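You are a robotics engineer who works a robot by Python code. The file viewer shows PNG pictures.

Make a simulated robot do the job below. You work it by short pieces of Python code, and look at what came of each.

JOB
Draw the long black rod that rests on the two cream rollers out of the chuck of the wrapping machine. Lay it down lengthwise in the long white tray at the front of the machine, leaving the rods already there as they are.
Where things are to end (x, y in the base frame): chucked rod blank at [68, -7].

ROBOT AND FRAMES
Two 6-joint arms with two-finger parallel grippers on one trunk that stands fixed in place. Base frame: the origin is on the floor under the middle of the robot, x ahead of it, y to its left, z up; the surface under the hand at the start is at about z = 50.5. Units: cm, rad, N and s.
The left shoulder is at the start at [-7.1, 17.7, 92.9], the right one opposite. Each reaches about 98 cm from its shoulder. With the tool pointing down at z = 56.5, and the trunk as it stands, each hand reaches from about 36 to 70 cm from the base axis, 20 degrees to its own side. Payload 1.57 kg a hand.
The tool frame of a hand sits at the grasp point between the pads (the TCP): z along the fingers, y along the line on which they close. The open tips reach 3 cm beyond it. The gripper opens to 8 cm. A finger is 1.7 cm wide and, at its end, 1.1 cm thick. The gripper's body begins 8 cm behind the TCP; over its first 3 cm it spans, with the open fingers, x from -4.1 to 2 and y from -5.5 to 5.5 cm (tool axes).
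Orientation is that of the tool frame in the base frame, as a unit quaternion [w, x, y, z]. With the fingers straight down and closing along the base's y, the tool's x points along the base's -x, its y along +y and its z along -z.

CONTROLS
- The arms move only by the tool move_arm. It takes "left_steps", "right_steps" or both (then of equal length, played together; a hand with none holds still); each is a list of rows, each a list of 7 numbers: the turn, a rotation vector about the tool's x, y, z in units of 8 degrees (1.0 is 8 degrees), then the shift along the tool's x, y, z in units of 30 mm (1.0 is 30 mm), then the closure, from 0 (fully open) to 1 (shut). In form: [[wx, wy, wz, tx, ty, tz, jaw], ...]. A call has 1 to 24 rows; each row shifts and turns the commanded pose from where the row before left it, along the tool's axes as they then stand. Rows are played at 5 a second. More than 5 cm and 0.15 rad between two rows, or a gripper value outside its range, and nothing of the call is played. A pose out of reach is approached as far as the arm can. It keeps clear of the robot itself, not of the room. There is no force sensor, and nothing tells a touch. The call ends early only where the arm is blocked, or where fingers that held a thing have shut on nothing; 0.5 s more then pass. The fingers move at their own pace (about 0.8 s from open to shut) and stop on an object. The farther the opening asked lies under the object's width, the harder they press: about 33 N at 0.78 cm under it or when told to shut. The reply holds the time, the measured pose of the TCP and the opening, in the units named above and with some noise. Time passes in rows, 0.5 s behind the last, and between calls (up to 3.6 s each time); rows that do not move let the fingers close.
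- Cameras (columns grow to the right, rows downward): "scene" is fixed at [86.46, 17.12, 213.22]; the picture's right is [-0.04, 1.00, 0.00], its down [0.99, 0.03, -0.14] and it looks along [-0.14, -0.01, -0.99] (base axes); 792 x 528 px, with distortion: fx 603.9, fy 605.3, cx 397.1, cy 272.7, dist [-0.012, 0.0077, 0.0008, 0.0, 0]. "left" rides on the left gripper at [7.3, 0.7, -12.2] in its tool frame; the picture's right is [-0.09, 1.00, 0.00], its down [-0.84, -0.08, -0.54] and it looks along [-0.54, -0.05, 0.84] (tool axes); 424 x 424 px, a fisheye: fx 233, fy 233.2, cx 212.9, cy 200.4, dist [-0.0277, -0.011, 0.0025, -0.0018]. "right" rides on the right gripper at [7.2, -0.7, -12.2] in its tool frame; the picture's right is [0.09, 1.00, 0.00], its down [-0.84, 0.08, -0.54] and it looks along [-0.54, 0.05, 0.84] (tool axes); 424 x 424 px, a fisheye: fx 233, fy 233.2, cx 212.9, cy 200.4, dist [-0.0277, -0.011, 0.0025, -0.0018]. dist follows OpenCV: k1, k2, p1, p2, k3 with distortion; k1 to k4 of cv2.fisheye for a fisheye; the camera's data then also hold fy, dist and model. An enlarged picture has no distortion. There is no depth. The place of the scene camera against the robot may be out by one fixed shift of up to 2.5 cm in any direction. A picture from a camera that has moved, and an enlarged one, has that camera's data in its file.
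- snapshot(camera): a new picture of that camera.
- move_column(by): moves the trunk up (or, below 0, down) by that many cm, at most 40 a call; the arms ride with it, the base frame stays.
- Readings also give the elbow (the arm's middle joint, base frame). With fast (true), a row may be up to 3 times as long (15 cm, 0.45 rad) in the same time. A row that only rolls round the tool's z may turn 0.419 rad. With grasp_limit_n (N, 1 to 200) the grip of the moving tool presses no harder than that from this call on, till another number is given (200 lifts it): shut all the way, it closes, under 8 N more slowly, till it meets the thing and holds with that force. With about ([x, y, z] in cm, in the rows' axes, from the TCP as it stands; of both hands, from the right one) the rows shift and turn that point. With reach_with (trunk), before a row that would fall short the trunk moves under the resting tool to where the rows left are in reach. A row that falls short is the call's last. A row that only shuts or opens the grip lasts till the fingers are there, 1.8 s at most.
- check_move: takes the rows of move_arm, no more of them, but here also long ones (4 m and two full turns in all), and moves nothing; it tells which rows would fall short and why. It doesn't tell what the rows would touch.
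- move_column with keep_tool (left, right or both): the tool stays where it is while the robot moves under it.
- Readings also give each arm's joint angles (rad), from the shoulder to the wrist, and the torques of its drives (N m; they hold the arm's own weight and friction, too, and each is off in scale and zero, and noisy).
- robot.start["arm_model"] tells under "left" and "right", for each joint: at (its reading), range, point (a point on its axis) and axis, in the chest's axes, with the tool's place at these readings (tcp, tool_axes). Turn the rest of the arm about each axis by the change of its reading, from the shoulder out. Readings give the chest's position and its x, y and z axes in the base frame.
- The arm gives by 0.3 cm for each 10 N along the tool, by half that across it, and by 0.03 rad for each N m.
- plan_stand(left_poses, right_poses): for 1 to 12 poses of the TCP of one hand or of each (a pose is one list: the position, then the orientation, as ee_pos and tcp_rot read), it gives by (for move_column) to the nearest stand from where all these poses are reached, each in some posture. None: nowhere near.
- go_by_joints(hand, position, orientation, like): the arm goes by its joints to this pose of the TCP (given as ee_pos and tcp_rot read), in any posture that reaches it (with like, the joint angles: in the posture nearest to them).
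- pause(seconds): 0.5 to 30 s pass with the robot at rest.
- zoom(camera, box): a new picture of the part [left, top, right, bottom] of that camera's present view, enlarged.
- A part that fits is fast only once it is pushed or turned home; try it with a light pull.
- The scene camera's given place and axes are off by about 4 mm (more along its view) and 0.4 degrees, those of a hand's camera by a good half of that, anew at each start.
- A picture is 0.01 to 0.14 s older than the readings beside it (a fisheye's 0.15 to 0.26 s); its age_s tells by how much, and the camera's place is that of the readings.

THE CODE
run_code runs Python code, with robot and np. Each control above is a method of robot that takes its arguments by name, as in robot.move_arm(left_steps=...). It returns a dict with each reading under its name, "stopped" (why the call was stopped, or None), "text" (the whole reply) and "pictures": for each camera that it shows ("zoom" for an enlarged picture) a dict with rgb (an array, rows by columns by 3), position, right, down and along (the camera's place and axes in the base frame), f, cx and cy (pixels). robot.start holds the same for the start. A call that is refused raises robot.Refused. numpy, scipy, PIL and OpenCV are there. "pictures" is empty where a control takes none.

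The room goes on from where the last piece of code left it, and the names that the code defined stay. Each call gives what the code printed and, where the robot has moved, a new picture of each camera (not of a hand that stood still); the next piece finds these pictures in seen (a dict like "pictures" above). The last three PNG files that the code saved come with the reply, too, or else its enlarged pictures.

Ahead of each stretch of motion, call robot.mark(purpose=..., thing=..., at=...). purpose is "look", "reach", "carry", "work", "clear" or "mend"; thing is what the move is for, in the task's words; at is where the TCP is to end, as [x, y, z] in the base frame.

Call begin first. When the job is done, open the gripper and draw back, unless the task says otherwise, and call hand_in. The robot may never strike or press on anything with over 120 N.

Request:
begin()

```text
The code runs in /workdir/runs/start0.
time_s: 0.0
left_ee_pos: [29.53, 40.53, 93.89]
left_tcp_rot: [0.0, -0.001, 1.0, 0.0]
left_finger_gap: 8.03
left_joint angles: [0.618, -0.056, 0.0, 1.733, 0.103, 1.426, -0.625]
left_joint torques: [1.08, -8.54, -0.06, -9.3, -0.25, 0.02, 0.09]
left_elbow: [-2.41, 16.61, 126.87]
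right_ee_pos: [58.13, 3.89, 94.56]
right_tcp_rot: [0.0, 0.0, 1.0, 0.0]
right_finger_gap: 7.98
right_joint angles: [-0.344, 0.759, 0.0, 1.25, -0.061, 1.403, 0.349]
right_joint torques: [-0.72, -23.38, 0.21, -13.0, -0.33, 0.44, 0.22]
right_elbow: [19.31, -9.73, 113.39]
trunk travel left (down, up): [-21.3, 11.5]
chest position: [-9.98, 0.02, 93.34]
chest axes: [[0.9842, 0.0004, -0.1771], [-0.0004, 1.0, 0.0], [0.1771, 0.0001, 0.9842]]
at 0 s; pictures: scene, right, left
```

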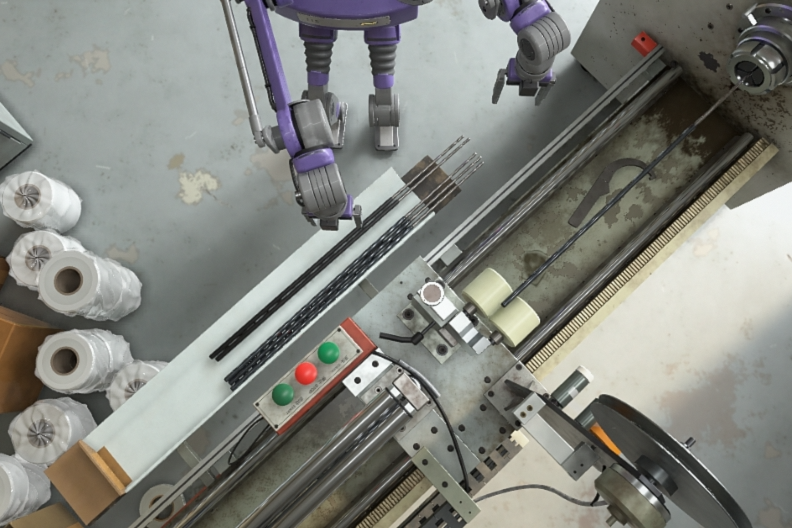

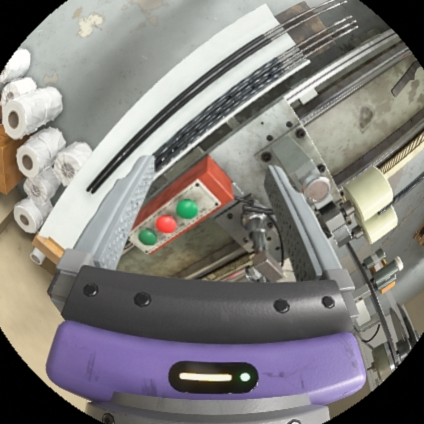

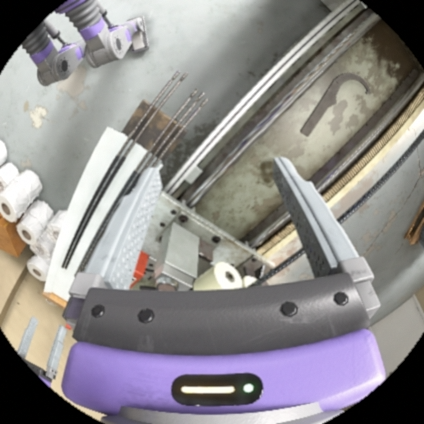

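```python
import numpy as np, cv2
from PIL import Image
print(robot.start.keys())
for k,v in robot.start['pictures'].items():
    print(k,{a:(b if a!='rgb' else b.shape) for a,b in v.items()})
print(robot.start['arm_model'])
z1=robot.zoom(camera='scene',box=[660,0,792,132])
z2=robot.zoom(camera='scene',box=[440,220,580,360])
z3=robot.zoom(camera='scene',box=[360,110,500,250])
print(z1['text'])
print({a:(b if a!='rgb' else b.shape) for a,b in z1['pictures']['zoom'].items()})
```

```text
dict_keys(['stopped', 'text', 'time_s', 'left_ee_pos', 'left_tcp_rot', 'left_finger_gap', 'left_joint angles', 'left_joint torques', 'left_elbow', 'right_ee_pos', 'right_tcp_rot', 'right_finger_gap', 'right_joint angles', 'right_joint torques', 'right_elbow', 'trunk travel left (down, up)', 'chest position', 'chest axes', 'pictures', 'arm_model'])
scene {'position': array([ 86.46,  17.12, 213.22]), 'right': array([-0.0352,  0.9994,  0.    ]), 'down': array([ 0.989 ,  0.0348, -0.1438]), 'along': array([-0.1437, -0.0051, -0.9896]), 'f': 603.9, 'cx': 397.1, 'cy': 272.7, 'fy': 605.3, 'dist': array([-0.012 ,  0.0077,  0.0008,  0.    ,  0.    ]), 'model': 'radial', 'age_s': 0.039, 'rgb': (528, 792, 3)}
right {'position': array([ 50.9 ,   3.11, 106.95]), 'right': array([-9.410e-02,  9.956e-01,  9.000e-04]), 'down': array([0.8365, 0.0786, 0.5424]), 'along': array([ 0.54  ,  0.0518, -0.8401]), 'f': 233.0, 'cx': 212.9, 'cy': 200.4, 'fy': 233.2, 'dist': array([-0.0277, -0.011 ,  0.0025, -0.0018]), 'model': 'fisheye', 'age_s': 0.234, 'rgb': (424, 424, 3)}
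left {'position': array([ 22.31,  41.04, 105.89]), 'right': array([9.070e-02, 9.958e-01, 3.000e-04]), 'down': array([ 0.8365, -0.0764,  0.5426]), 'along': array([ 0.5403, -0.0489, -0.84  ]), 'f': 233.0, 'cx': 212.9, 'cy': 200.4, 'fy': 233.2, 'dist': array([-0.0277, -0.011 ,  0.0025, -0.0018]), 'model': 'fisheye', 'age_s': 0.188, 'rgb': (424, 424, 3)}
{'left': {'at': [0.61785, -0.05603, 0.0, 1.73398, 0.10385, 1.42593, -0.62465], 'range': [[-2.25147, 2.25147], [-0.90757, 1.46608], [0.0, 0.0], [0.48869, 2.9147], [-2.86234, 2.86234], [-2.00713, 2.00713], [-3.00197, 3.00197]], 'point': [[3.0, 17.66, -16.19], [3.0, 17.66, 0.0], [2.53, 17.32, 10.28], [1.43, 16.54, 34.27], [26.91, 34.65, 29.12], [35.06, 40.44, 29.12], [36.21, 40.44, 22.72]], 'axis': [[0.0, 0.0, 1.0], [0.0, 0.0, 0.0], [0.0, 0.0, 0.0], [0.0, 0.0, 0.0], [-0.8152, -0.5793, 0.0], [-0.5761, 0.8108, -0.1036], [-0.1771, 0.0, 0.9842]], 'slides': [False, False, False, False, False, False, False], 'tcp': [38.96, 40.44, 7.47], 'tool_axes': [[-0.9842, -0.0007, -0.1771], [-0.0007, 1.0, -0.0001], [0.1771, 0.0, -0.9842]]}, 'right': {'at': [-0.34383, 0.75957, 0.0, 1.25035, -0.06074, 1.40307, 0.34872], 'range': [[-2.25147, 2.25147], [-0.90757, 1.46608], [0.0, 0.0], [0.48869, 2.9147], [-2.86234, 2.86234], [-2.00713, 2.00713], [-3.00197, 3.00197]], 'point': [[3.0, -17.66, -16.19], [3.0, -17.66, 0.0], [9.68, -15.27, 7.47], [25.25, -9.69, 24.89], [53.56, 0.45, 34.87], [62.97, 3.82, 34.87], [64.12, 3.82, 28.47]], 'axis': [[0.0, 0.0, -1.0], [0.0, 0.0, 0.0], [0.0, 0.0, 0.0], [0.0, 0.0, 0.0], [0.9415, 0.3372, 0.0], [-0.3365, 0.9397, -0.0606], [0.1773, 0.0, -0.9842]], 'slides': [False, False, False, False, False, False, False], 'tcp': [66.87, 3.82, 13.22], 'tool_axes': [[-0.9842, -0.0003, -0.1773], [-0.0003, 1.0, -0.0001], [0.1773, 0.0, -0.9842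]]}}
3.94 times; it has an f, cx and cy of its own
{'position': array([ 86.46,  17.12, 213.22]), 'right': array([-0.0352,  0.9994,  0.    ]), 'down': array([ 0.989 ,  0.0348, -0.1438]), 'along': array([-0.1437, -0.0051, -0.9896]), 'f': 2380.6, 'cx': -851.2, 'cy': 1079.2, 'age_s': 0.039, 'rgb': (524, 792, 3)}
at 0 s; pictures: 002_zoom.png, 003_zoom.png, 004_zoom.png
```

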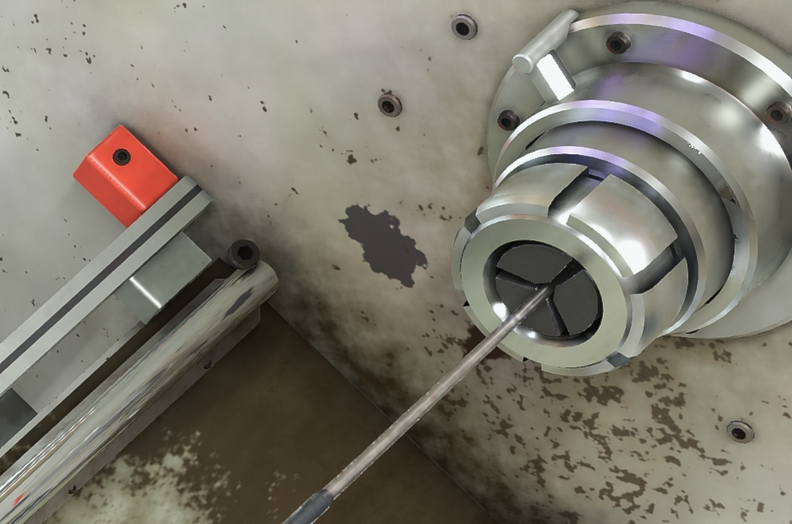

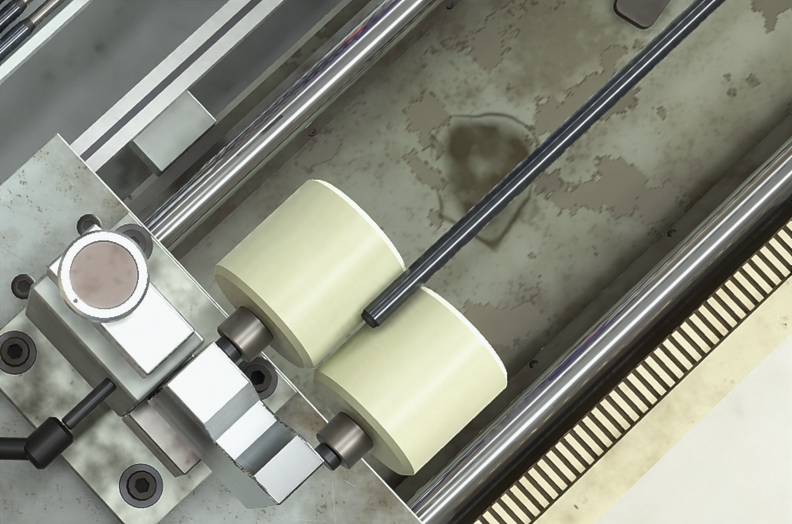

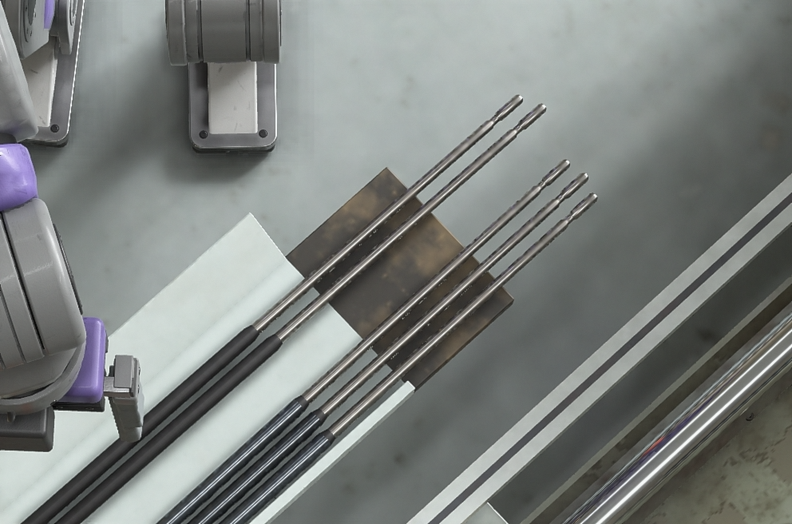

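```python
S=robot.start['pictures']
z4=robot.zoom(camera='scene',box=[170,300,310,420])
z5=robot.zoom(camera='scene',box=[30,390,230,528])
z6=robot.zoom(camera='scene',box=[30,120,520,528])
```

```text
at 0 s; pictures: 005_zoom.png, 006_zoom.png, 007_zoom.png
```

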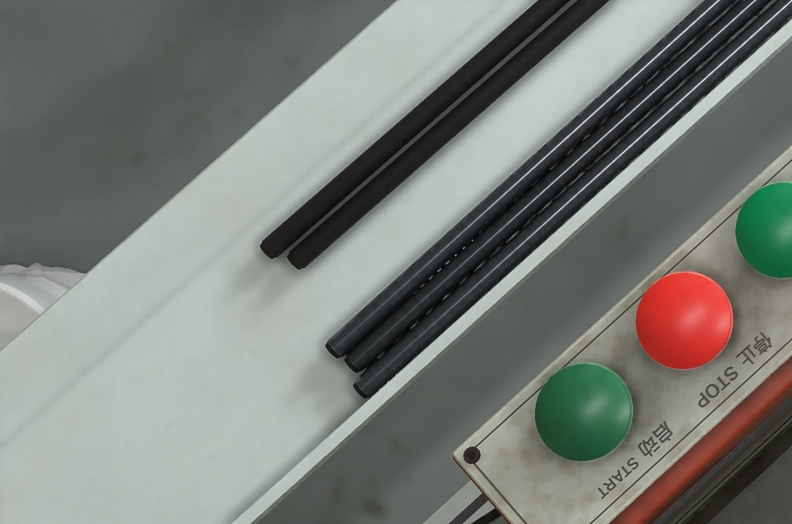

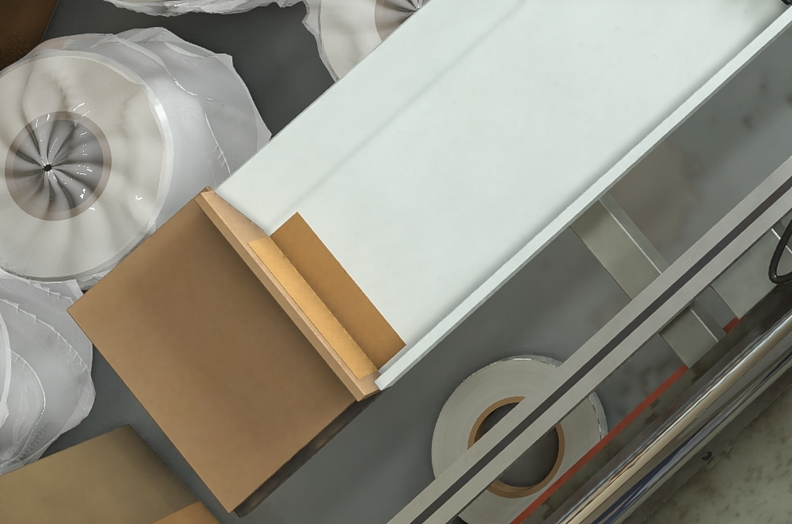

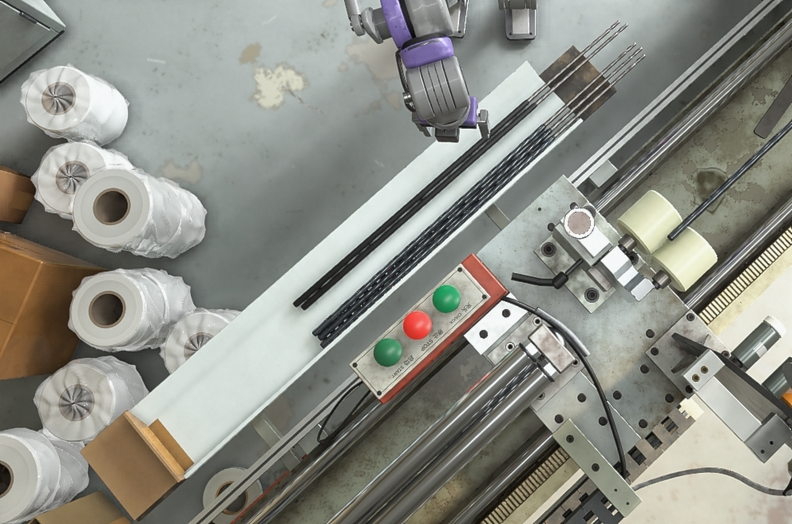

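```python
r1=robot.zoom(camera='right',box=[320,130,424,260])
r2=robot.zoom(camera='right',box=[240,0,370,110])
r3=robot.zoom(camera='right',box=[60,110,190,230])
for r in (r1,r2,r3): print({a:(b if a!='rgb' else b.shape) for a,b in r['pictures']['zoom'].items()})
```

```text
{'position': array([ 50.9 ,   3.11, 106.95]), 'right': array([-9.410e-02,  9.956e-01,  9.000e-04]), 'down': array([0.8365, 0.0786, 0.5424]), 'along': array([ 0.54  ,  0.0518, -0.8401]), 'f': 445.0, 'cx': -222.1, 'cy': 230.0, 'age_s': 0.234, 'rgb': (424, 424, 3)}
{'position': array([ 50.9 ,   3.11, 106.95]), 'right': array([-9.410e-02,  9.956e-01,  9.000e-04]), 'down': array([0.8365, 0.0786, 0.5424]), 'along': array([ 0.54  ,  0.0518, -0.8401]), 'f': 209.8, 'cx': -26.2, 'cy': 449.8, 'age_s': 0.234, 'rgb': (424, 424, 3)}
{'position': array([ 50.9 ,   3.11, 106.95]), 'right': array([-9.410e-02,  9.956e-01,  9.000e-04]), 'down': array([0.8365, 0.0786, 0.5424]), 'along': array([ 0.54  ,  0.0518, -0.8401]), 'f': 565.8, 'cx': 479.9, 'cy': 310.3, 'age_s': 0.234, 'rgb': (424, 424, 3)}
at 0 s; pictures: 008_zoom.png, 009_zoom.png, 010_zoom.png
```

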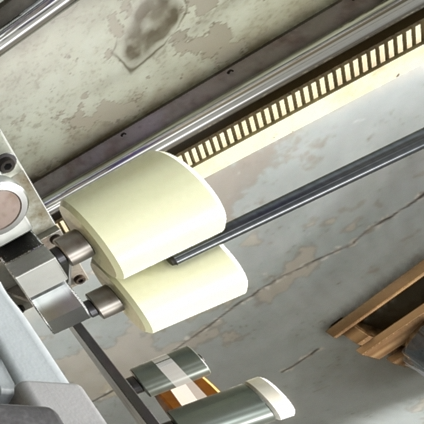

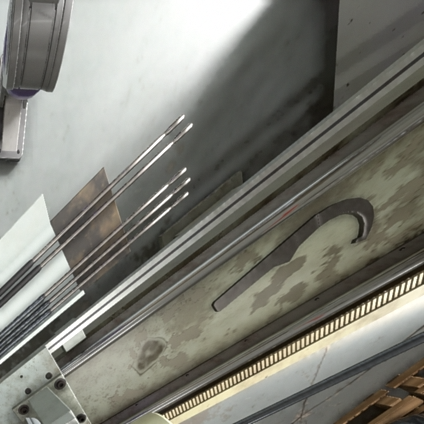

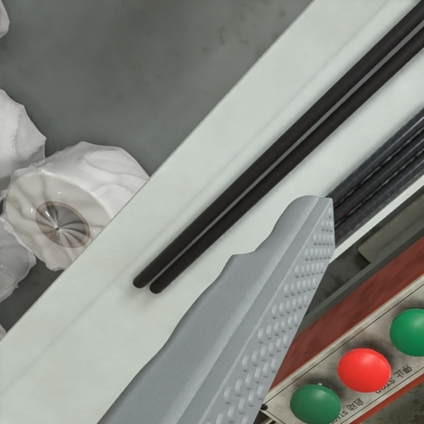

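```python
l1=robot.zoom(camera='left',box=[100,60,220,180])
l2=robot.zoom(camera='left',box=[310,130,424,250])
l3=robot.zoom(camera='left',box=[190,200,330,310])
for r in (l1,l2,l3): print({a:(b if a!='rgb' else b.shape) for a,b in r['pictures']['zoom'].items()})
```

```text
{'position': array([ 22.31,  41.04, 105.89]), 'right': array([9.070e-02, 9.958e-01, 3.000e-04]), 'down': array([ 0.8365, -0.0764,  0.5426]), 'along': array([ 0.5403, -0.0489, -0.84  ]), 'f': 607.3, 'cx': 393.1, 'cy': 477.0, 'age_s': 0.188, 'rgb': (424, 424, 3)}
{'position': array([ 22.31,  41.04, 105.89]), 'right': array([9.070e-02, 9.958e-01, 3.000e-04]), 'down': array([ 0.8365, -0.0764,  0.5426]), 'along': array([ 0.5403, -0.0489, -0.84  ]), 'f': 421.5, 'cx': -188.1, 'cy': 244.3, 'age_s': 0.188, 'rgb': (424, 424, 3)}
{'position': array([ 22.31,  41.04, 105.89]), 'right': array([9.070e-02, 9.958e-01, 3.000e-04]), 'down': array([ 0.8365, -0.0764,  0.5426]), 'along': array([ 0.5403, -0.0489, -0.84  ]), 'f': 587.0, 'cx': 63.0, 'cy': 43.6, 'age_s': 0.188, 'rgb': (424, 424, 3)}
at 0 s; pictures: 011_zoom.png, 012_zoom.png, 013_zoom.png
```

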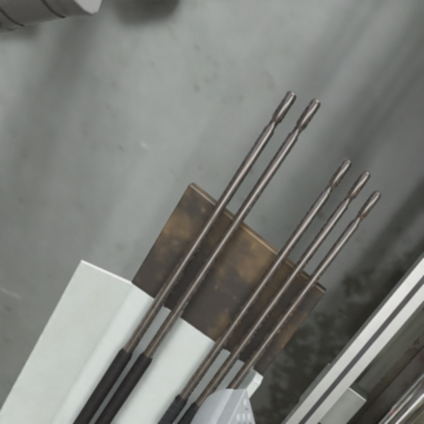

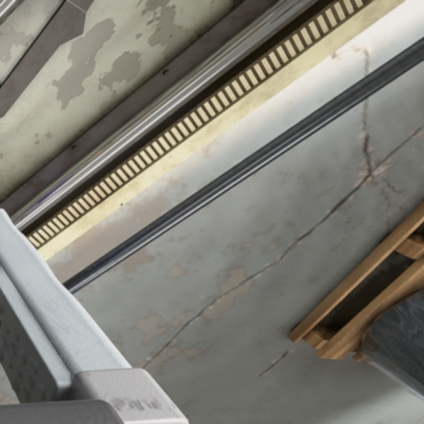

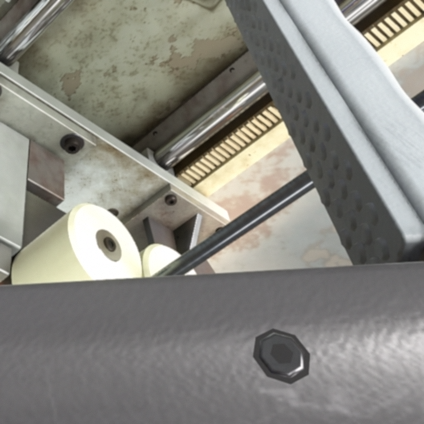

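```python
def ray(p,u,v):
    m=p.get('model',None)
    fx=p['f'];fy=p.get('fy',fx)
    K=np.array([[fx,0,p['cx']],[0,fy,p['cy']],[0,0,1.]])
    pt=np.array([[[u,v]]],float)
    if m=='fisheye': x,y=cv2.fisheye.undistortPoints(pt,K,np.array(p['dist'],float))[0,0]
    elif m=='radial': x,y=cv2.undistortPoints(pt,K,np.array(p['dist'],float))[0,0]
    else: x,y=(u-p['cx'])/fx,(v-p['cy'])/fy
    d=np.array(p['along'])+x*np.array(p['right'])+y*np.array(p['down'])
    return np.array(p['position'],float),d/np.linalg.norm(d)
def tri(*rays):
    A=np.zeros((3,3));b=np.zeros(3)
    for o,d in rays:
        M=np.eye(3)-np.outer(d,d);A+=M;b+=M@o
    X=np.linalg.solve(A,b)
    return X,[round(float(np.linalg.norm(np.cross(X-o,d))),2) for o,d in rays]
def atz(r,z):
    o,d=r;return o+d*(z-o[2])/d[2]
def proj(p,X):
    X=np.atleast_2d(X)-np.array(p['position'])
    c=np.stack([X@p['right'],X@p['down'],X@p['along']],1)
    m=p.get('model',None);fx=p['f'];fy=p.get('fy',fx)
    K=np.array([[fx,0,p['cx']],[0,fy,p['cy']],[0,0,1.]])
    if m=='fisheye':
        r=np.hypot(c[:,0],c[:,1]);th=np.arctan2(r,c[:,2]);k=p['dist']
        td=th*(1+k[0]*th**2+k[1]*th**4+k[2]*th**6+k[3]*th**8)
        return np.stack([fx*td*c[:,0]/r+p['cx'],fy*td*c[:,1]/r+p['cy']],1)
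    if m=='radial': return cv2.projectPoints(c,np.zeros(3),np.zeros(3),K,np.array(p['dist'],float))[0][:,0]
    return np.stack([fx*c[:,0]/c[:,2]+p['cx'],fy*c[:,1]/c[:,2]+p['cy']],1)
Z=lambda r:r['pictures']['zoom']
np.set_printoptions(precision=2,suppress=True)
print('rod butt',tri(ray(Z(z2),370,319),ray(Z(r1),172,260)))
print('tip1',tri(ray(Z(z3),521,97),ray(Z(l1),292,92),ray(Z(r2),184,116)))
print('tip1 lr',tri(ray(Z(l1),292,92),ray(Z(r2),184,116)))
print('tip2',tri(ray(Z(z3),545,106),ray(Z(l1),317,100),ray(Z(r2),192,125)))
print('tip3',tri(ray(Z(z3),568,162),ray(Z(l1),348,160),ray(Z(r2),186,169)))
print('tip5',tri(ray(Z(z3),597,195),ray(Z(l1),378,192),ray(Z(r2),188,193)))
print('tray corner',tri(ray(Z(z3),250,212),ray(Z(l1),81,260),ray(Z(r2),43,194)))
print('plate corner',tri(ray(Z(z3),387,167),ray(Z(l1),192,183),ray(Z(r2),104,166)))
print('blk1 start',tri(ray(Z(z3),255,329),ray(Z(l1),126,351)))
print('blk2 start',tri(ray(Z(z3),279,338),ray(Z(l1),146,356)))
print('butt1',tri(ray(Z(z4),266,251),ray(Z(r3),137,284)))
print('butt2',tri(ray(Z(z4),293,262),ray(Z(r3),154,290)))
print('red',tri(ray(Z(z4),684,320),ray(Z(r3),364,370)))
z7=robot.zoom(camera='scene',box=[250,315,385,435])
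z8=robot.zoom(camera='scene',box=[700,30,792,118])
```

```text
rod butt (array([72.5 , 41.55, 73.72]), [0.54, 0.54])
tip1 (array([22.39, 33.46, 50.72]), [0.95, 0.35, 0.65])
tip1 lr (array([22.03, 33.34, 51.33]), [0.06, 0.06])
tip2 (array([23.05, 35.28, 50.69]), [0.93, 0.33, 0.65])
tip3 (array([27.35, 37.13, 50.65]), [0.92, 0.33, 0.68])
tip5 (array([29.87, 39.32, 50.56]), [0.87, 0.28, 0.69])
tray corner (array([32.69, 13.44, 51.92]), [0.74, 0.31, 0.5])
plate corner (array([27.86, 23.63, 49.39]), [0.84, 0.18, 0.69])
blk1 start (array([41.62, 13.91, 50.27]), [0.42, 0.42])
blk2 start (array([42.27, 15.7 , 50.32]), [0.43, 0.43])
butt1 (array([ 87.35, -32.95,  50.47]), [0.15, 0.15])
butt2 (array([ 87.98, -31.22,  50.47]), [0.11, 0.11])
red (array([90.45, -5.72, 59.13]), [0.04, 0.04])
at 0 s; pictures: 014_zoom.png, 015_zoom.png
```

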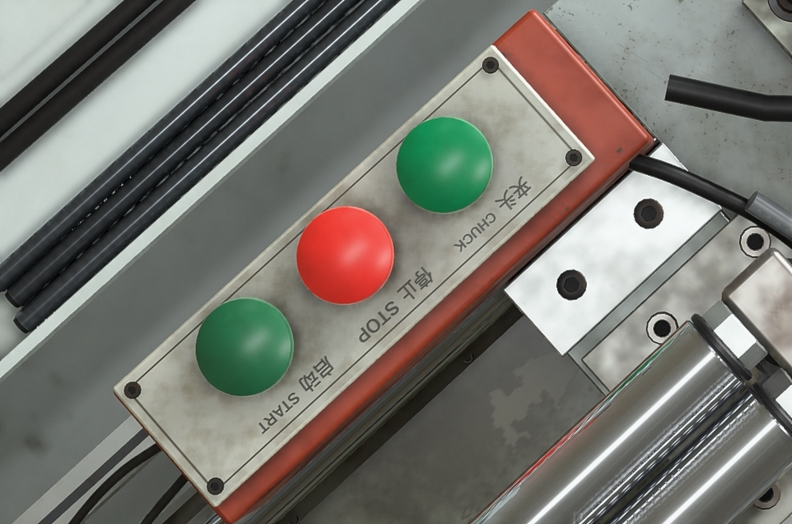

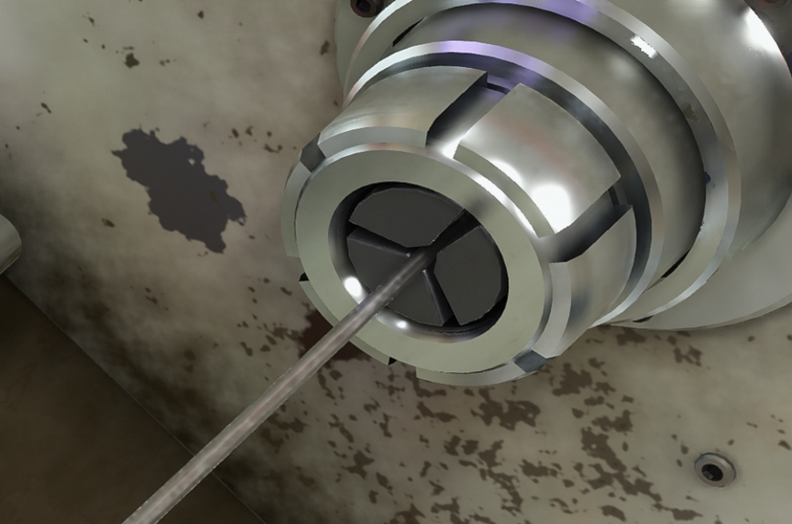

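```python
print('chuck entry', atz(ray(Z(z8),422,256),74), atz(ray(Z(z1),546,288),74))
print('black start', atz(ray(Z(z1),328,494),74))
print('butt', atz(ray(Z(z2),369,320),74))
print('knob',tri(ray(S['scene'],433,293),ray(S['right'],317,190)))
for nm,(u,v) in dict(b1=(266,251),b2=(293,262),b3=(333,351),b4=(351,365),b5=(360,391)).items(): print(nm,atz(ray(Z(z4),u,v),50.5))
for nm,(u,v) in dict(t1=(521,97),t2=(545,106),t3=(568,162),t4=(587,175),t5=(597,195)).items(): print(nm,atz(ray(Z(z3),u,v),50.5))
g1=robot.zoom(camera='scene',box=[280,230,412,318])
g2=robot.zoom(camera='scene',box=[460,30,592,118])
g3=robot.zoom(camera='left',box=[110,120,330,260])
```

```text
chuck entry [ 13.68 101.32  74.  ] [ 13.58 101.36  74.  ]
black start [27.48 87.35 74.  ]
butt [73.03 41.11 74.  ]
knob (array([70.16, 25.23, 70.46]), [0.2, 0.2])
b1 [ 87.42 -32.8   50.5 ]
b2 [ 88.02 -31.1   50.5 ]
b3 [ 93.28 -28.25  50.5 ]
b4 [ 94.08 -27.1   50.5 ]
b5 [ 95.61 -26.44  50.5 ]
t1 [23.31 33.59 50.5 ]
t2 [23.96 35.4  50.5 ]
t3 [28.28 37.2  50.5 ]
t4 [29.24 38.64 50.5 ]
t5 [30.77 39.41 50.5 ]
at 0 s; pictures: 016_zoom.png, 017_zoom.png, 018_zoom.png
```

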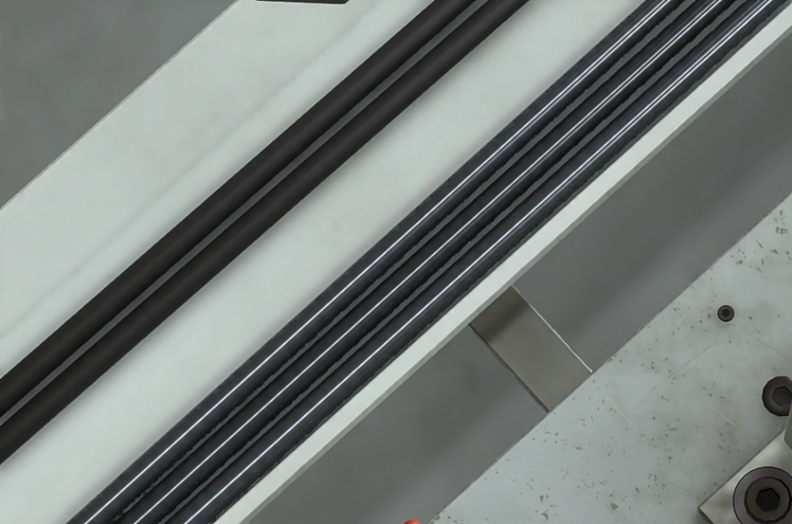

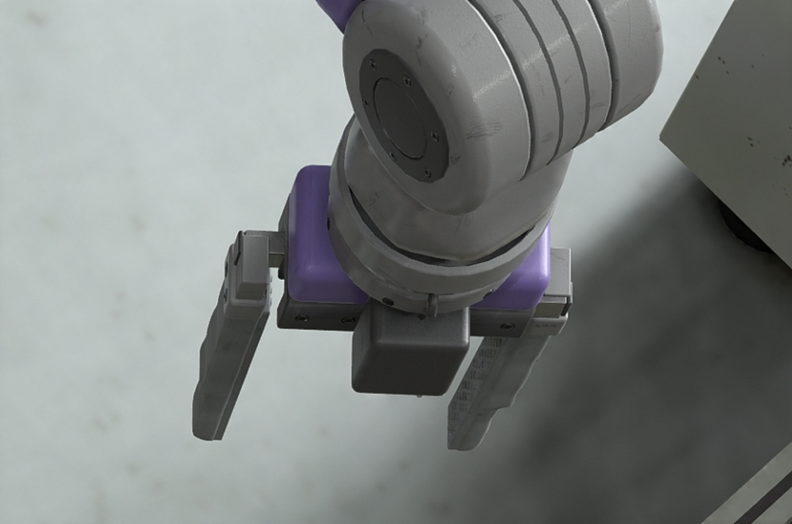

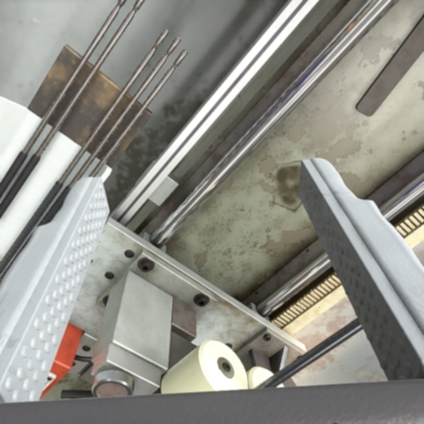

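```python
from scipy.ndimage import map_coordinates
a=np.array([73.03-13.6,41.11-101.35,0]);a/=np.linalg.norm(a);n=np.array([-a[1],a[0],0]);up=np.array([0,0,1.])
print(a,n,np.degrees(np.arctan2(a[1],a[0])))
def W(A,N,z): return A*a+N*n+z*up
def AN(X): X=np.array(X);return np.array([X@a,X@n,X[2]])
def profile(p,A,n0,n1,z,step=0.02,w=0.5):
    ns=np.arange(n0,n1,step);g=p['rgb'].astype(float).mean(2);acc=0
    for dA in np.linspace(-w,w,7):
        uv=proj(p,np.array([W(A+dA,N,z) for N in ns]))
        acc=acc+map_coordinates(g,[uv[:,1],uv[:,0]],order=1,cval=np.nan)
    return ns,acc/7
def edges(ns,g,th):
    s=g>th;return [round(float(ns[i]),2) for i in range(len(ns)-1) if s[i]!=s[i+1]]
print('target',AN([68,-7,50.5]),'butt',AN([73.03,41.11,74]),'chuck',AN([13.6,101.35,74]),'blk',AN([27.48,87.35,74]))
for A in (40,44,48,52,56,60,64):
    ns,g=profile(Z(g1),A,36,52,50.5);print(A,edges(ns,g,100))
for A in (70,76,82):
    ns,g=profile(Z(z4),A,36,52,50.5);print(A,edges(ns,g,100))
g4=robot.zoom(camera='scene',box=[430,270,562,358])
g5=robot.zoom(camera='right',box=[300,160,410,260])
```

```text
[ 0.7  -0.71  0.  ] [0.71 0.7  0.  ] -45.387807075180575
target [52.74 43.49 50.5 ] butt [22.02 80.86 74.  ] chuck [-62.6   80.86  74.  ] blk [-42.88  80.91  74.  ]
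40 [39.04, 41.98, 45.74, 46.24, 46.38, 47.82, 47.94, 49.36, 49.5, 50.28, 51.34]
44 [38.98, 41.94, 45.74, 46.26, 46.4, 47.82, 47.94, 49.36, 49.5, 50.28, 51.34]
48 [38.94, 41.9, 45.76, 46.26, 46.4, 47.82, 47.94, 49.36, 49.5, 50.28]
52 [38.9, 41.86, 45.76, 46.28, 46.42, 47.82, 47.94, 49.36, 49.5, 50.26, 51.36, 51.4, 51.68]
56 [38.86, 41.82, 45.78, 46.3, 46.42, 47.82, 47.94, 49.36, 49.5, 50.26, 50.8]
60 [41.78, 45.78, 46.3, 46.44]
64 []
70 [38.68, 41.68, 45.8, 46.32, 46.46, 47.82, 47.94, 49.34, 49.48, 50.22, 51.26]
76 [38.62, 41.64, 45.8, 46.38, 46.44, 49.38, 49.44, 50.22, 51.24]
82 [38.54, 41.58, 45.82, 50.2, 51.08, 51.1, 51.22]
at 0 s; pictures: 019_zoom.png, 020_zoom.png
```

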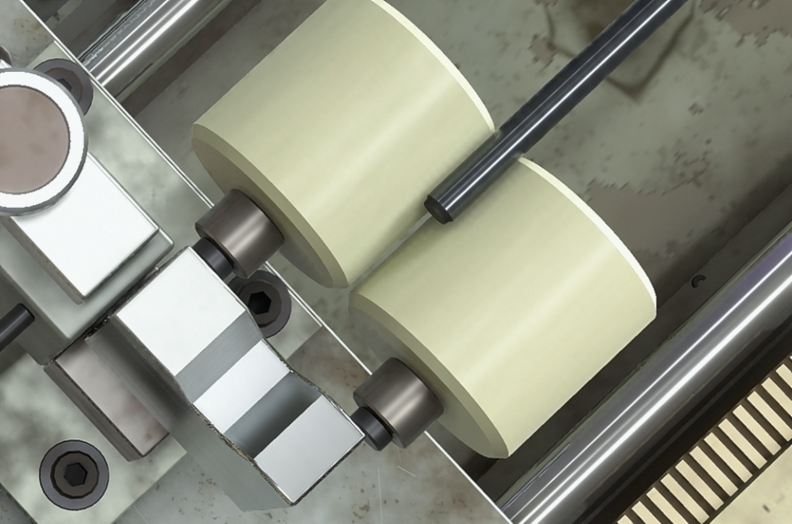

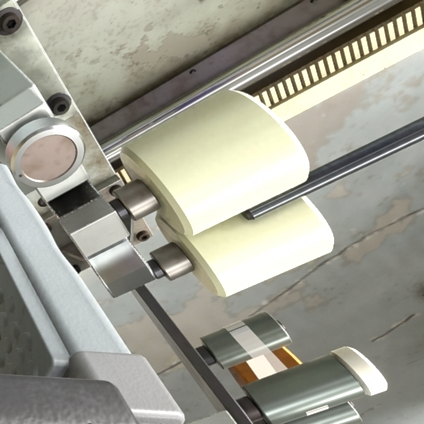

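```python
from scipy.spatial.transform import Rotation as Rot, Slerp
def q2R(q): return Rot.from_quat([q[1],q[2],q[3],q[0]]).as_matrix()
def R2q(R):
    q=Rot.from_matrix(R).as_quat();return [float(q[3]),float(q[0]),float(q[1]),float(q[2])]
Rg=np.stack([-a,n,-up],1);print(np.linalg.det(Rg))
print('bracket',tri(ray(Z(g4),363,435),ray(Z(g5),156,277)),tri(ray(Z(g4),192,246),ray(Z(g5),103,197)))
print('bracket AN',AN(tri(ray(Z(g4),363,435),ray(Z(g5),156,277))[0]))
print('tips in scene',atz(ray(Z(g2),222,440),90.89),atz(ray(Z(g2),447,450),90.89))
poses=[list(map(float,W(*p)))+R2q(Rg) for p in [(-17.5,80.4,83),(-17.5,80.4,76.5),(-6.5,80.4,76.5),(-4,79,84),(47.5,43.3,62),(47.5,43.3,53)]]
print(robot.plan_stand(left_poses=poses))
def rows_for(p0,R0,path):
    rows=[];p=np.array(p0,float);R=R0
    for (p1,R1,j) in path:
        w=Rot.from_matrix(R.T@R1).as_rotvec()/np.radians(8);t=R.T@(np.array(p1)-p)/3.0
        rows.append([float(x) for x in (*w,*t,j)]);p=np.array(p1,float);R=R1
    return rows
pL=np.array(robot.start['left_ee_pos']);RL=q2R(robot.start['left_tcp_rot'])
pR=np.array(robot.start['right_ee_pos']);RR=q2R(robot.start['right_tcp_rot'])
print(robot.check_move(left_steps=rows_for(pL,RL,[(p[:3],Rg,0.5) for p in poses]),right_steps=rows_for(pR,RR,[([36,-36,94.5],RR,0)]*6))['text'])
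for A in (-40,-30,-20,-10,0,10,18):
    c=proj(S['scene'],W(A,80.9,74))[0]
    zz=robot.zoom(camera='scene',box=[int(c[0]-66),int(c[1]-44),int(c[0]+66),int(c[1]+44)])
    ns,g=profile(Z(zz),A,79.5,82.3,74,step=0.1,w=2);print(A,g.round(0))
```

```text
1.0
bracket (array([81.3 , 39.05, 72.1 ]), [0.54, 0.54]) (array([74.17, 32.27, 69.88]), [0.26, 0.26])
bracket AN [29.3 85.3 72.1]
tips in scene [31.6  36.5  90.89] [31.7  44.61 90.89]
{'stopped': None, 'text': 'by: None', 'by': None, 'pictures': {}}
left hand would fall short: row 6 (row 6: joint 2 at its end (1 is at the shoulder); short by 4.1 cm and 0.0 rad; no clear posture reaches the last pose from here; it does with the tool turned by [0.0, -0.524, 0.0] rad about the base axes; with reach_with the robot looks for a place from which the rows are in reach)
-40 [ 47.  47.  49.  50.  53.  55.  52.  48. 100.  94.  68.  66.  74.  79.
  78.  77.  75.  67.  57.  52. 111.  52.  58.  59.  61.  56.  56.  55.]
-30 [117. 118. 114. 113. 112. 109. 107. 108. 129.  82.  60.  61.  67.  70.
  70.  74.  79.  65.  53.  49.  96. 118. 114. 108. 107. 107. 107. 101.]
-20 [151. 149. 148. 147. 144. 144. 145. 148. 115.  73.  59.  68.  71.  70.
  71.  95.  92.  63.  52.  47. 104. 137. 135. 134. 133. 129. 123. 123.]
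-10 [157. 158. 159. 159. 160. 160. 162. 146. 102.  72.  64. 103.  77.  75.
  76. 165. 119.  67.  58.  54.  96. 135. 135. 135. 134. 132. 131. 131.]
0 [131. 131. 135. 137. 138. 137. 135. 132.  87.  64.  62. 149.  75.  78.
  82. 214. 122.  70.  60.  54.  91. 138. 135. 132. 134. 139. 136. 129.]
10 [ 87.  84.  81.  80.  80.  81.  81.  94.  60.  54.  54. 104.  68.  82.
  90. 231. 113.  70.  63.  62.  89. 113. 119. 123. 120. 114. 110. 110.]
18 [178. 177. 174. 165. 149. 138. 133.  71.  64.  66.  60. 103.  63.  94.
  79. 226.  88.  63.  66.  65.  81. 114. 119. 133. 144. 148. 151. 155.]
at 0 s; pictures: scene, 027_zoom.png, 028_zoom.png, 029_zoom.png
```

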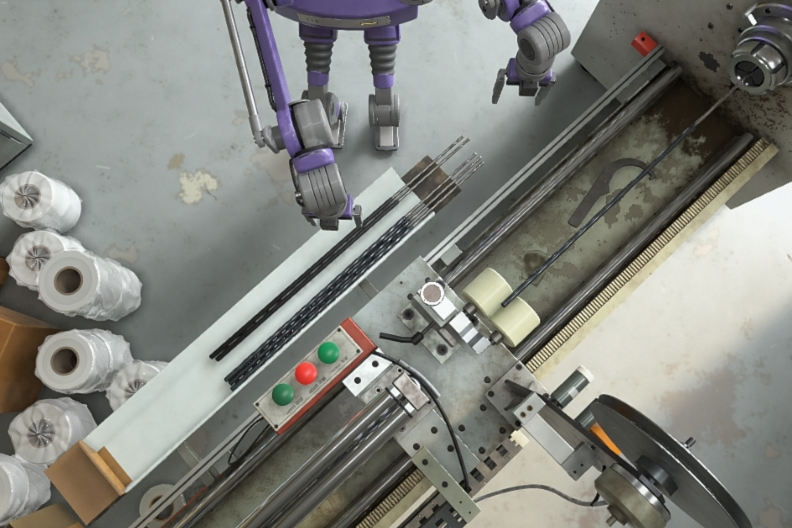

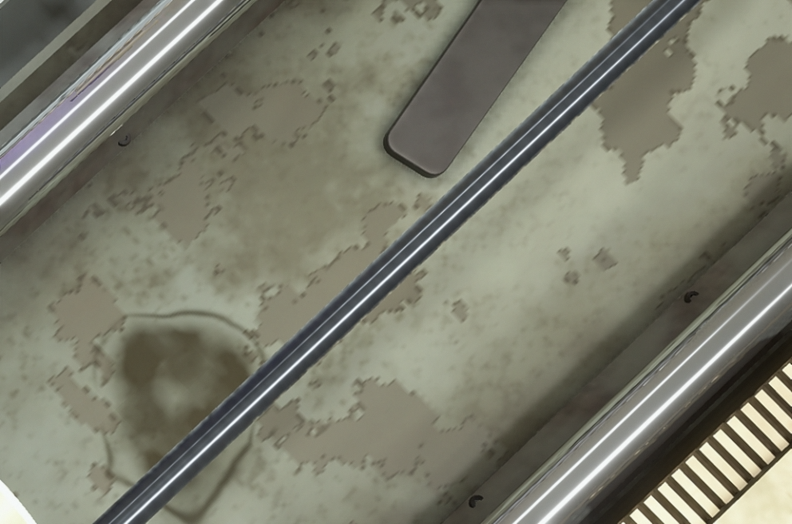

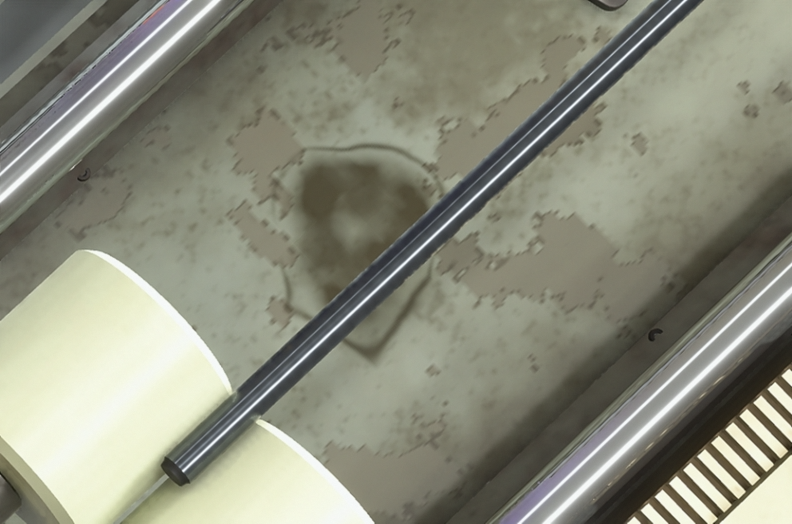

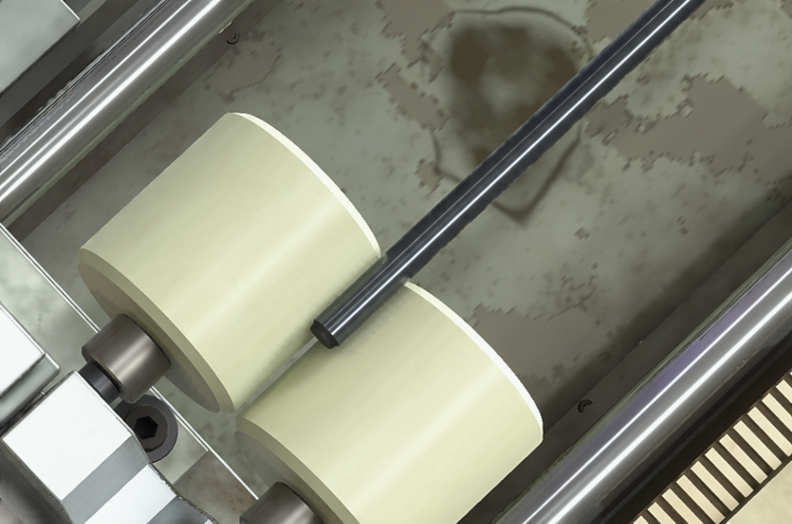

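```python
def Rt(deg): return Rg@Rot.from_rotvec([0,-np.radians(deg),0]).as_matrix()
print(Rt(15)[:,2]@a)
def P(A,N,z,t=0): return list(map(float,W(A,N,z)))+R2q(Rt(t))
for A in (40,43,45,47.5,50):
    for t in (0,8,15,25):
        r=robot.plan_stand(left_poses=[P(A,43,53,t),P(A,43,62,t)])
        r2_=robot.plan_stand(left_poses=[P(A,43,53,t),P(A,43,62,t),P(A-65,80,76.5,t),P(A-54,80,76.5,t),P(A-54,80,83,t)])
        print(A,t,r['text'],'|',r2_['text'])
```

```text
0.25881904510252074
40 0 by: 0.0 | by: None
40 8 by: 0.0 | by: None
40 15 by: 0.0 | by: None
40 25 by: -20.0 | by: None
43 0 by: None | by: None
43 8 by: 0.0 | by: None
43 15 by: 0.0 | by: None
43 25 by: 0.0 | by: None
45 0 by: None | by: None
45 8 by: 0.0 | by: None
45 15 by: 0.0 | by: None
45 25 by: 0.0 | by: None
47.5 0 by: None | by: None
47.5 8 by: None | by: None
47.5 15 by: 0.0 | by: None
47.5 25 by: 0.0 | by: None
50 0 by: None | by: None
50 8 by: None | by: None
50 15 by: None | by: None
50 25 by: 0.0 | by: None
at 0 s; pictures: scene
```

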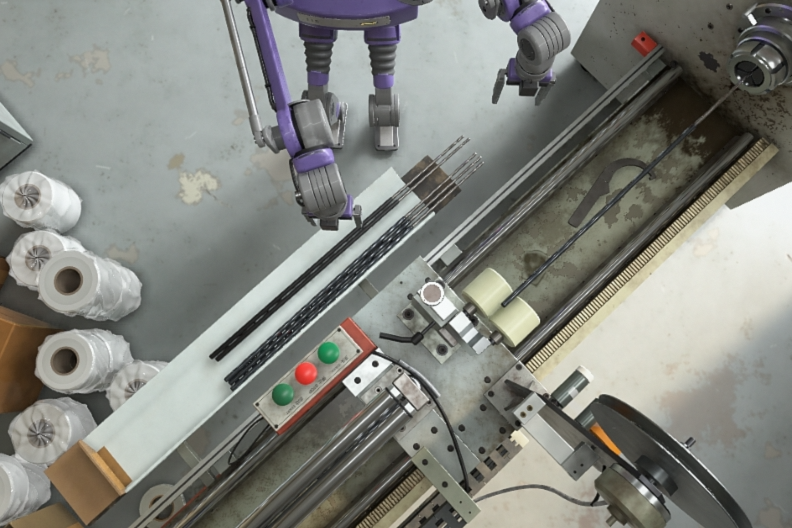

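```python
Cp=np.array(robot.start['chest position']);Ca=np.array(robot.start['chest axes'])
def Rtr(t,roll):  # t: lean along the rod; roll: lean outward about the rod
    return Rot.from_rotvec(a*np.radians(roll)).as_matrix()@Rt(t)
print('outward?',Rtr(0,15)[:,2]@n)
def arm(p,R):
    w=Ca@(np.array(p)-22*R[:,2]-Cp)-np.array([3,17.66,0])
    r=np.hypot(w[0],w[1])-10;d=np.hypot(r,w[2]);L1,L2=34.32,31.68
    if d>L1+L2: return round(d,1),None,None
    ph=np.arctan2(r,w[2]);al=np.arccos((L1**2+d*d-L2**2)/(2*L1*d));be=np.arccos((L2**2+d*d-L1**2)/(2*L2*d))
    return round(d,1),round(ph-al,3),round(al+be,3)
for t in (0,8,10,12,15):
    print(t,[arm(W(A,42.8,53),Rtr(t,0)) for A in (43,45,47)])
for roll in (0,10,15,20):
    print(roll,[arm(W(A,79.7,z)-2.5*Rtr(12,roll)[:,2],Rtr(12,roll)) for A,z in ((-20,74),(-8,74),(-8,80))])
f1=robot.zoom(camera='left',box=[115,150,185,220])
f2=robot.zoom(camera='left',box=[258,140,328,210])
```

```text
outward? 0.25881904510252074
0 [(np.float64(62.4), np.float64(1.34), np.float64(0.666)), (np.float64(64.1), np.float64(1.42), np.float64(0.488)), (np.float64(65.7), np.float64(1.563), np.float64(0.176))]
8 [(np.float64(59.9), np.float64(1.258), np.float64(0.867)), (np.float64(61.5), np.float64(1.312), np.float64(0.739)), (np.float64(63.2), np.float64(1.38), np.float64(0.584))]
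10 [(np.float64(59.3), np.float64(1.243), np.float64(0.909)), (np.float64(61.0), np.float64(1.294), np.float64(0.788)), (np.float64(62.6), np.float64(1.356), np.float64(0.644))]
12 [(np.float64(58.7), np.float64(1.23), np.float64(0.948)), (np.float64(60.4), np.float64(1.277), np.float64(0.833)), (np.float64(62.0), np.float64(1.334), np.float64(0.698))]
15 [(np.float64(57.9), np.float64(1.213), np.float64(1.001)), (np.float64(59.5), np.float64(1.257), np.float64(0.894)), (np.float64(61.2), np.float64(1.308), np.float64(0.771))]
0 [(np.float64(63.1), np.float64(1.072), np.float64(0.6)), (np.float64(62.9), np.float64(1.036), np.float64(0.621)), (np.float64(63.7), np.float64(0.989), np.float64(0.524))]
10 [(np.float64(58.9), np.float64(0.911), np.float64(0.937)), (np.float64(58.7), np.float64(0.877), np.float64(0.951)), (np.float64(59.6), np.float64(0.808), np.float64(0.888))]
15 [(np.float64(56.8), np.float64(0.854), np.float64(1.067)), (np.float64(56.6), np.float64(0.82), np.float64(1.081)), (np.float64(57.5), np.float64(0.743), np.float64(1.026))]
20 [(np.float64(54.8), np.float64(0.808), np.float64(1.183)), (np.float64(54.6), np.float64(0.773), np.float64(1.196)), (np.float64(55.4), np.float64(0.689), np.float64(1.148))]
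at 0 s; pictures: 072_zoom.png, 073_zoom.png
```

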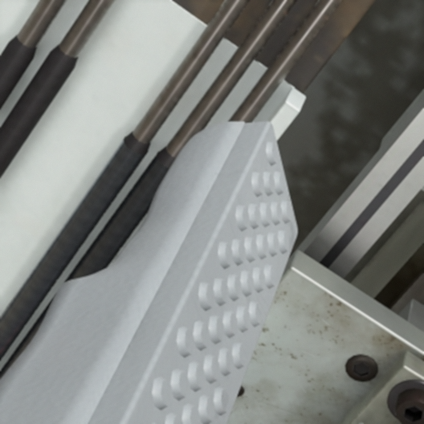

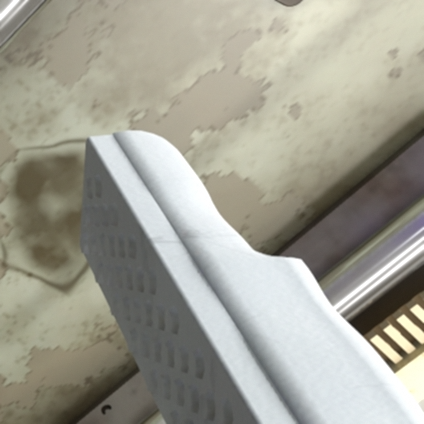

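```python
def tool_ray(p,u,v,pt,R):
    o,d=ray(p,u,v);return R.T@(o-pt),R.T@d
def hit(r,ax,val):
    o,d=r;return o+d*(val-o[ax])/d[ax]
print('cam in tool',RL.T@(S['left']['position']-pL))
for (u,v) in ((272,123),(298,235),(165,424)): print('L inner',hit(tool_ray(Z(f1),u,v,pL,RL),1,-4.0))
for (u,v) in ((88,137),(82,248),(258,424)): print('R inner',hit(tool_ray(Z(f2),u,v,pL,RL),1,4.0))
for (u,v) in ((88,137),(113,134),(130,130),(150,132),(170,141),(190,168),(220,215),(255,253),(302,260)): print('R outer',hit(tool_ray(Z(f2),u,v,pL,RL),0,0.75))
for (u,v) in ((272,123),(243,122),(225,121),(200,132),(175,160),(150,210),(110,268),(66,282)): print('L outer',hit(tool_ray(Z(f1),u,v,pL,RL),0,0.75))
# rod line: N as function of z from each camera
def nz(p,u,v):
    r=ray(p,u,v);return [AN(atz(r,z)) for z in (73,74,75)]
print('left',nz(Z(l2),424,48),nz(Z(l2),240,172),nz(Z(l2),72,286),nz(Z(l3),170,272),sep='\n')
print('right',nz(Z(g5),424,129),nz(Z(g5),250,215),sep='\n')
print('scene',nz(Z(g4),437,208))
```

```text
cam in tool [  7.22   0.52 -12.  ]
L inner [ 0.77 -4.    2.88]
L inner [-0.86 -4.    2.82]
L inner [ 0.24 -4.   -2.69]
R inner [1.19 4.   1.9 ]
R inner [-0.37  4.    1.88]
R inner [ 1.18  4.   -4.22]
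R outer [0.75 4.26 2.92]
R outer [0.75 4.6  2.95]
R outer [0.75 4.85 3.04]
R outer [0.75 5.08 2.91]
R outer [0.75 5.25 2.56]
R outer [0.75 5.25 1.68]
R outer [0.75 5.2  0.35]
R outer [ 0.75  5.27 -0.61]
R outer [ 0.75  5.69 -0.85]
L outer [ 0.75 -4.02  2.93]
L outer [ 0.75 -4.42  3.05]
L outer [ 0.75 -4.68  3.13]
L outer [ 0.75 -4.94  2.84]
L outer [ 0.75 -5.06  2.06]
L outer [ 0.75 -5.    0.75]
L outer [ 0.75 -5.06 -0.53]
L outer [ 0.75 -5.47 -0.75]
left
[array([-38.29,  81.06,  73.  ]), array([-37.53,  79.95,  74.  ]), array([-36.78,  78.85,  75.  ])]
[array([-25.93,  81.14,  73.  ]), array([-25.55,  80.03,  74.  ]), array([-25.17,  78.92,  75.  ])]
[array([-10.22,  81.32,  73.  ]), array([-10.32,  80.21,  74.  ]), array([-10.42,  79.1 ,  75.  ])]
[array([15.03, 81.34, 73.  ]), array([14.16, 80.22, 74.  ]), array([13.29, 79.11, 75.  ])]
right
[array([ 8.16, 81.57, 73.  ]), array([ 8.91, 80.3 , 74.  ]), array([ 9.65, 79.03, 75.  ])]
[array([20.39, 81.99, 73.  ]), array([20.78, 80.71, 74.  ]), array([21.16, 79.42, 75.  ])]
scene [array([21.73, 80.82, 73.  ]), array([21.92, 80.77, 74.  ]), array([22.11, 80.72, 75.  ])]
at 0 s; pictures: none, as the robot has not moved
```

```python
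def ease(N,ramp=0.3):
    t=(np.arange(N)+0.5)/N;v=np.minimum(1,np.minimum(t,1-t)/ramp);v=np.sin(v*np.pi/2);s=np.cumsum(v);return s/s[-1]
def bez(pts,s):
    def f(u):
        q=[np.array(p,float) for p in pts]
        while len(q)>1:q=[(1-u)*q[i]+u*q[i+1] for i in range(len(q)-1)]
        return q[0]
    us=np.linspace(0,1,400);X=np.array([f(u) for u in us]);L=np.r_[0,np.cumsum(np.linalg.norm(np.diff(X,axis=0),axis=1))]
    if L[-1]<1e-9: return [X[0]]*len(s)
    return [f(np.interp(x*L[-1],L,us)) for x in s]
def path(pts,R0,R1,j0,j1,N):
    s=ease(N);sl=Slerp([0,1],Rot.from_matrix([R0,R1]))
    return [(p,sl(min(1,x)).as_matrix(),j0+(j1-j0)*x) for p,x in zip(bez(pts,s),s)]
Rgr=Rtr(8,10)
rod0=W(-19.4,79.55,74.5)
pre=rod0-7.0*Rgr[:,2]
pl=path([pL,pre-9*Rgr[:,2]-4*n,pre],RL,Rgr,0,0.55,14)
RRp=Rot.from_euler('z',35,degrees=True).as_matrix()@RR;pRp=np.array([44,-22,94.5])
pr=path([pR,pRp],RR,RRp,0,0,14)
L_=rows_for(pL,RL,pl);R_=rows_for(pR,RR,pr)
print(np.abs(L_).max(0),np.abs(R_).max(0))
c=robot.check_move(left_steps=L_,right_steps=R_);print(c['text'])
if 'short' not in c['text'] or 'no row' in c['text'].lower():
    robot.mark(purpose='reach',thing='long black rod on the cream rollers',at=[float(x) for x in rod0-2.5*Rgr[:,2]])
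    r=robot.move_arm(left_steps=L_,right_steps=R_);print(r['text'])
    cmdp,cmdR=pre,Rgr
    print(AN(r['left_ee_pos']),AN(pre))
```

```text
[0.07 0.13 0.52 0.19 1.03 0.67 0.55] [0.   0.   0.4  0.71 0.72 0.   0.  ]
every row is in reach
time_s: 3.3
left_ee_pos: [41.56, 69.31, 81.38]
left_tcp_rot: [0.097, 0.389, 0.915, 0.053]
left_finger_gap: 3.58
left_joint angles: [0.89, 0.806, 0.0, 1.768, 0.302, 1.307, -1.733]
left_joint torques: [2.92, -19.87, 0.23, -9.48, -0.13, -0.23, 0.17]
left_elbow: [12.47, 37.05, 113.38]
right_ee_pos: [44.11, -22.09, 94.59]
right_tcp_rot: [-0.001, -0.302, 0.953, 0.0]
right_finger_gap: 7.98
right_joint angles: [0.096, 0.138, 0.0, 1.623, 0.017, 1.395, -0.71]
right_joint torques: [0.34, -15.02, 0.08, -13.1, -0.44, 0.46, 0.27]
right_elbow: [3.62, -17.84, 125.83]
left joints allow a turn about the tool's z of: [1.222, -4.712]
right joints allow a turn about the tool's z of: [3.665, -2.269]
trunk travel left (down, up): [-21.3, 11.5]
chest position: [-9.99, 0.01, 93.34]
chest axes: [[0.9842, 0.0, -0.1771], [0.0, 1.0, 0.0001], [0.1771, -0.0001, 0.9842]]
[-20.15  78.26  81.38] [-20.37  78.35  81.33]
at 3 s; pictures: scene, right, left
```

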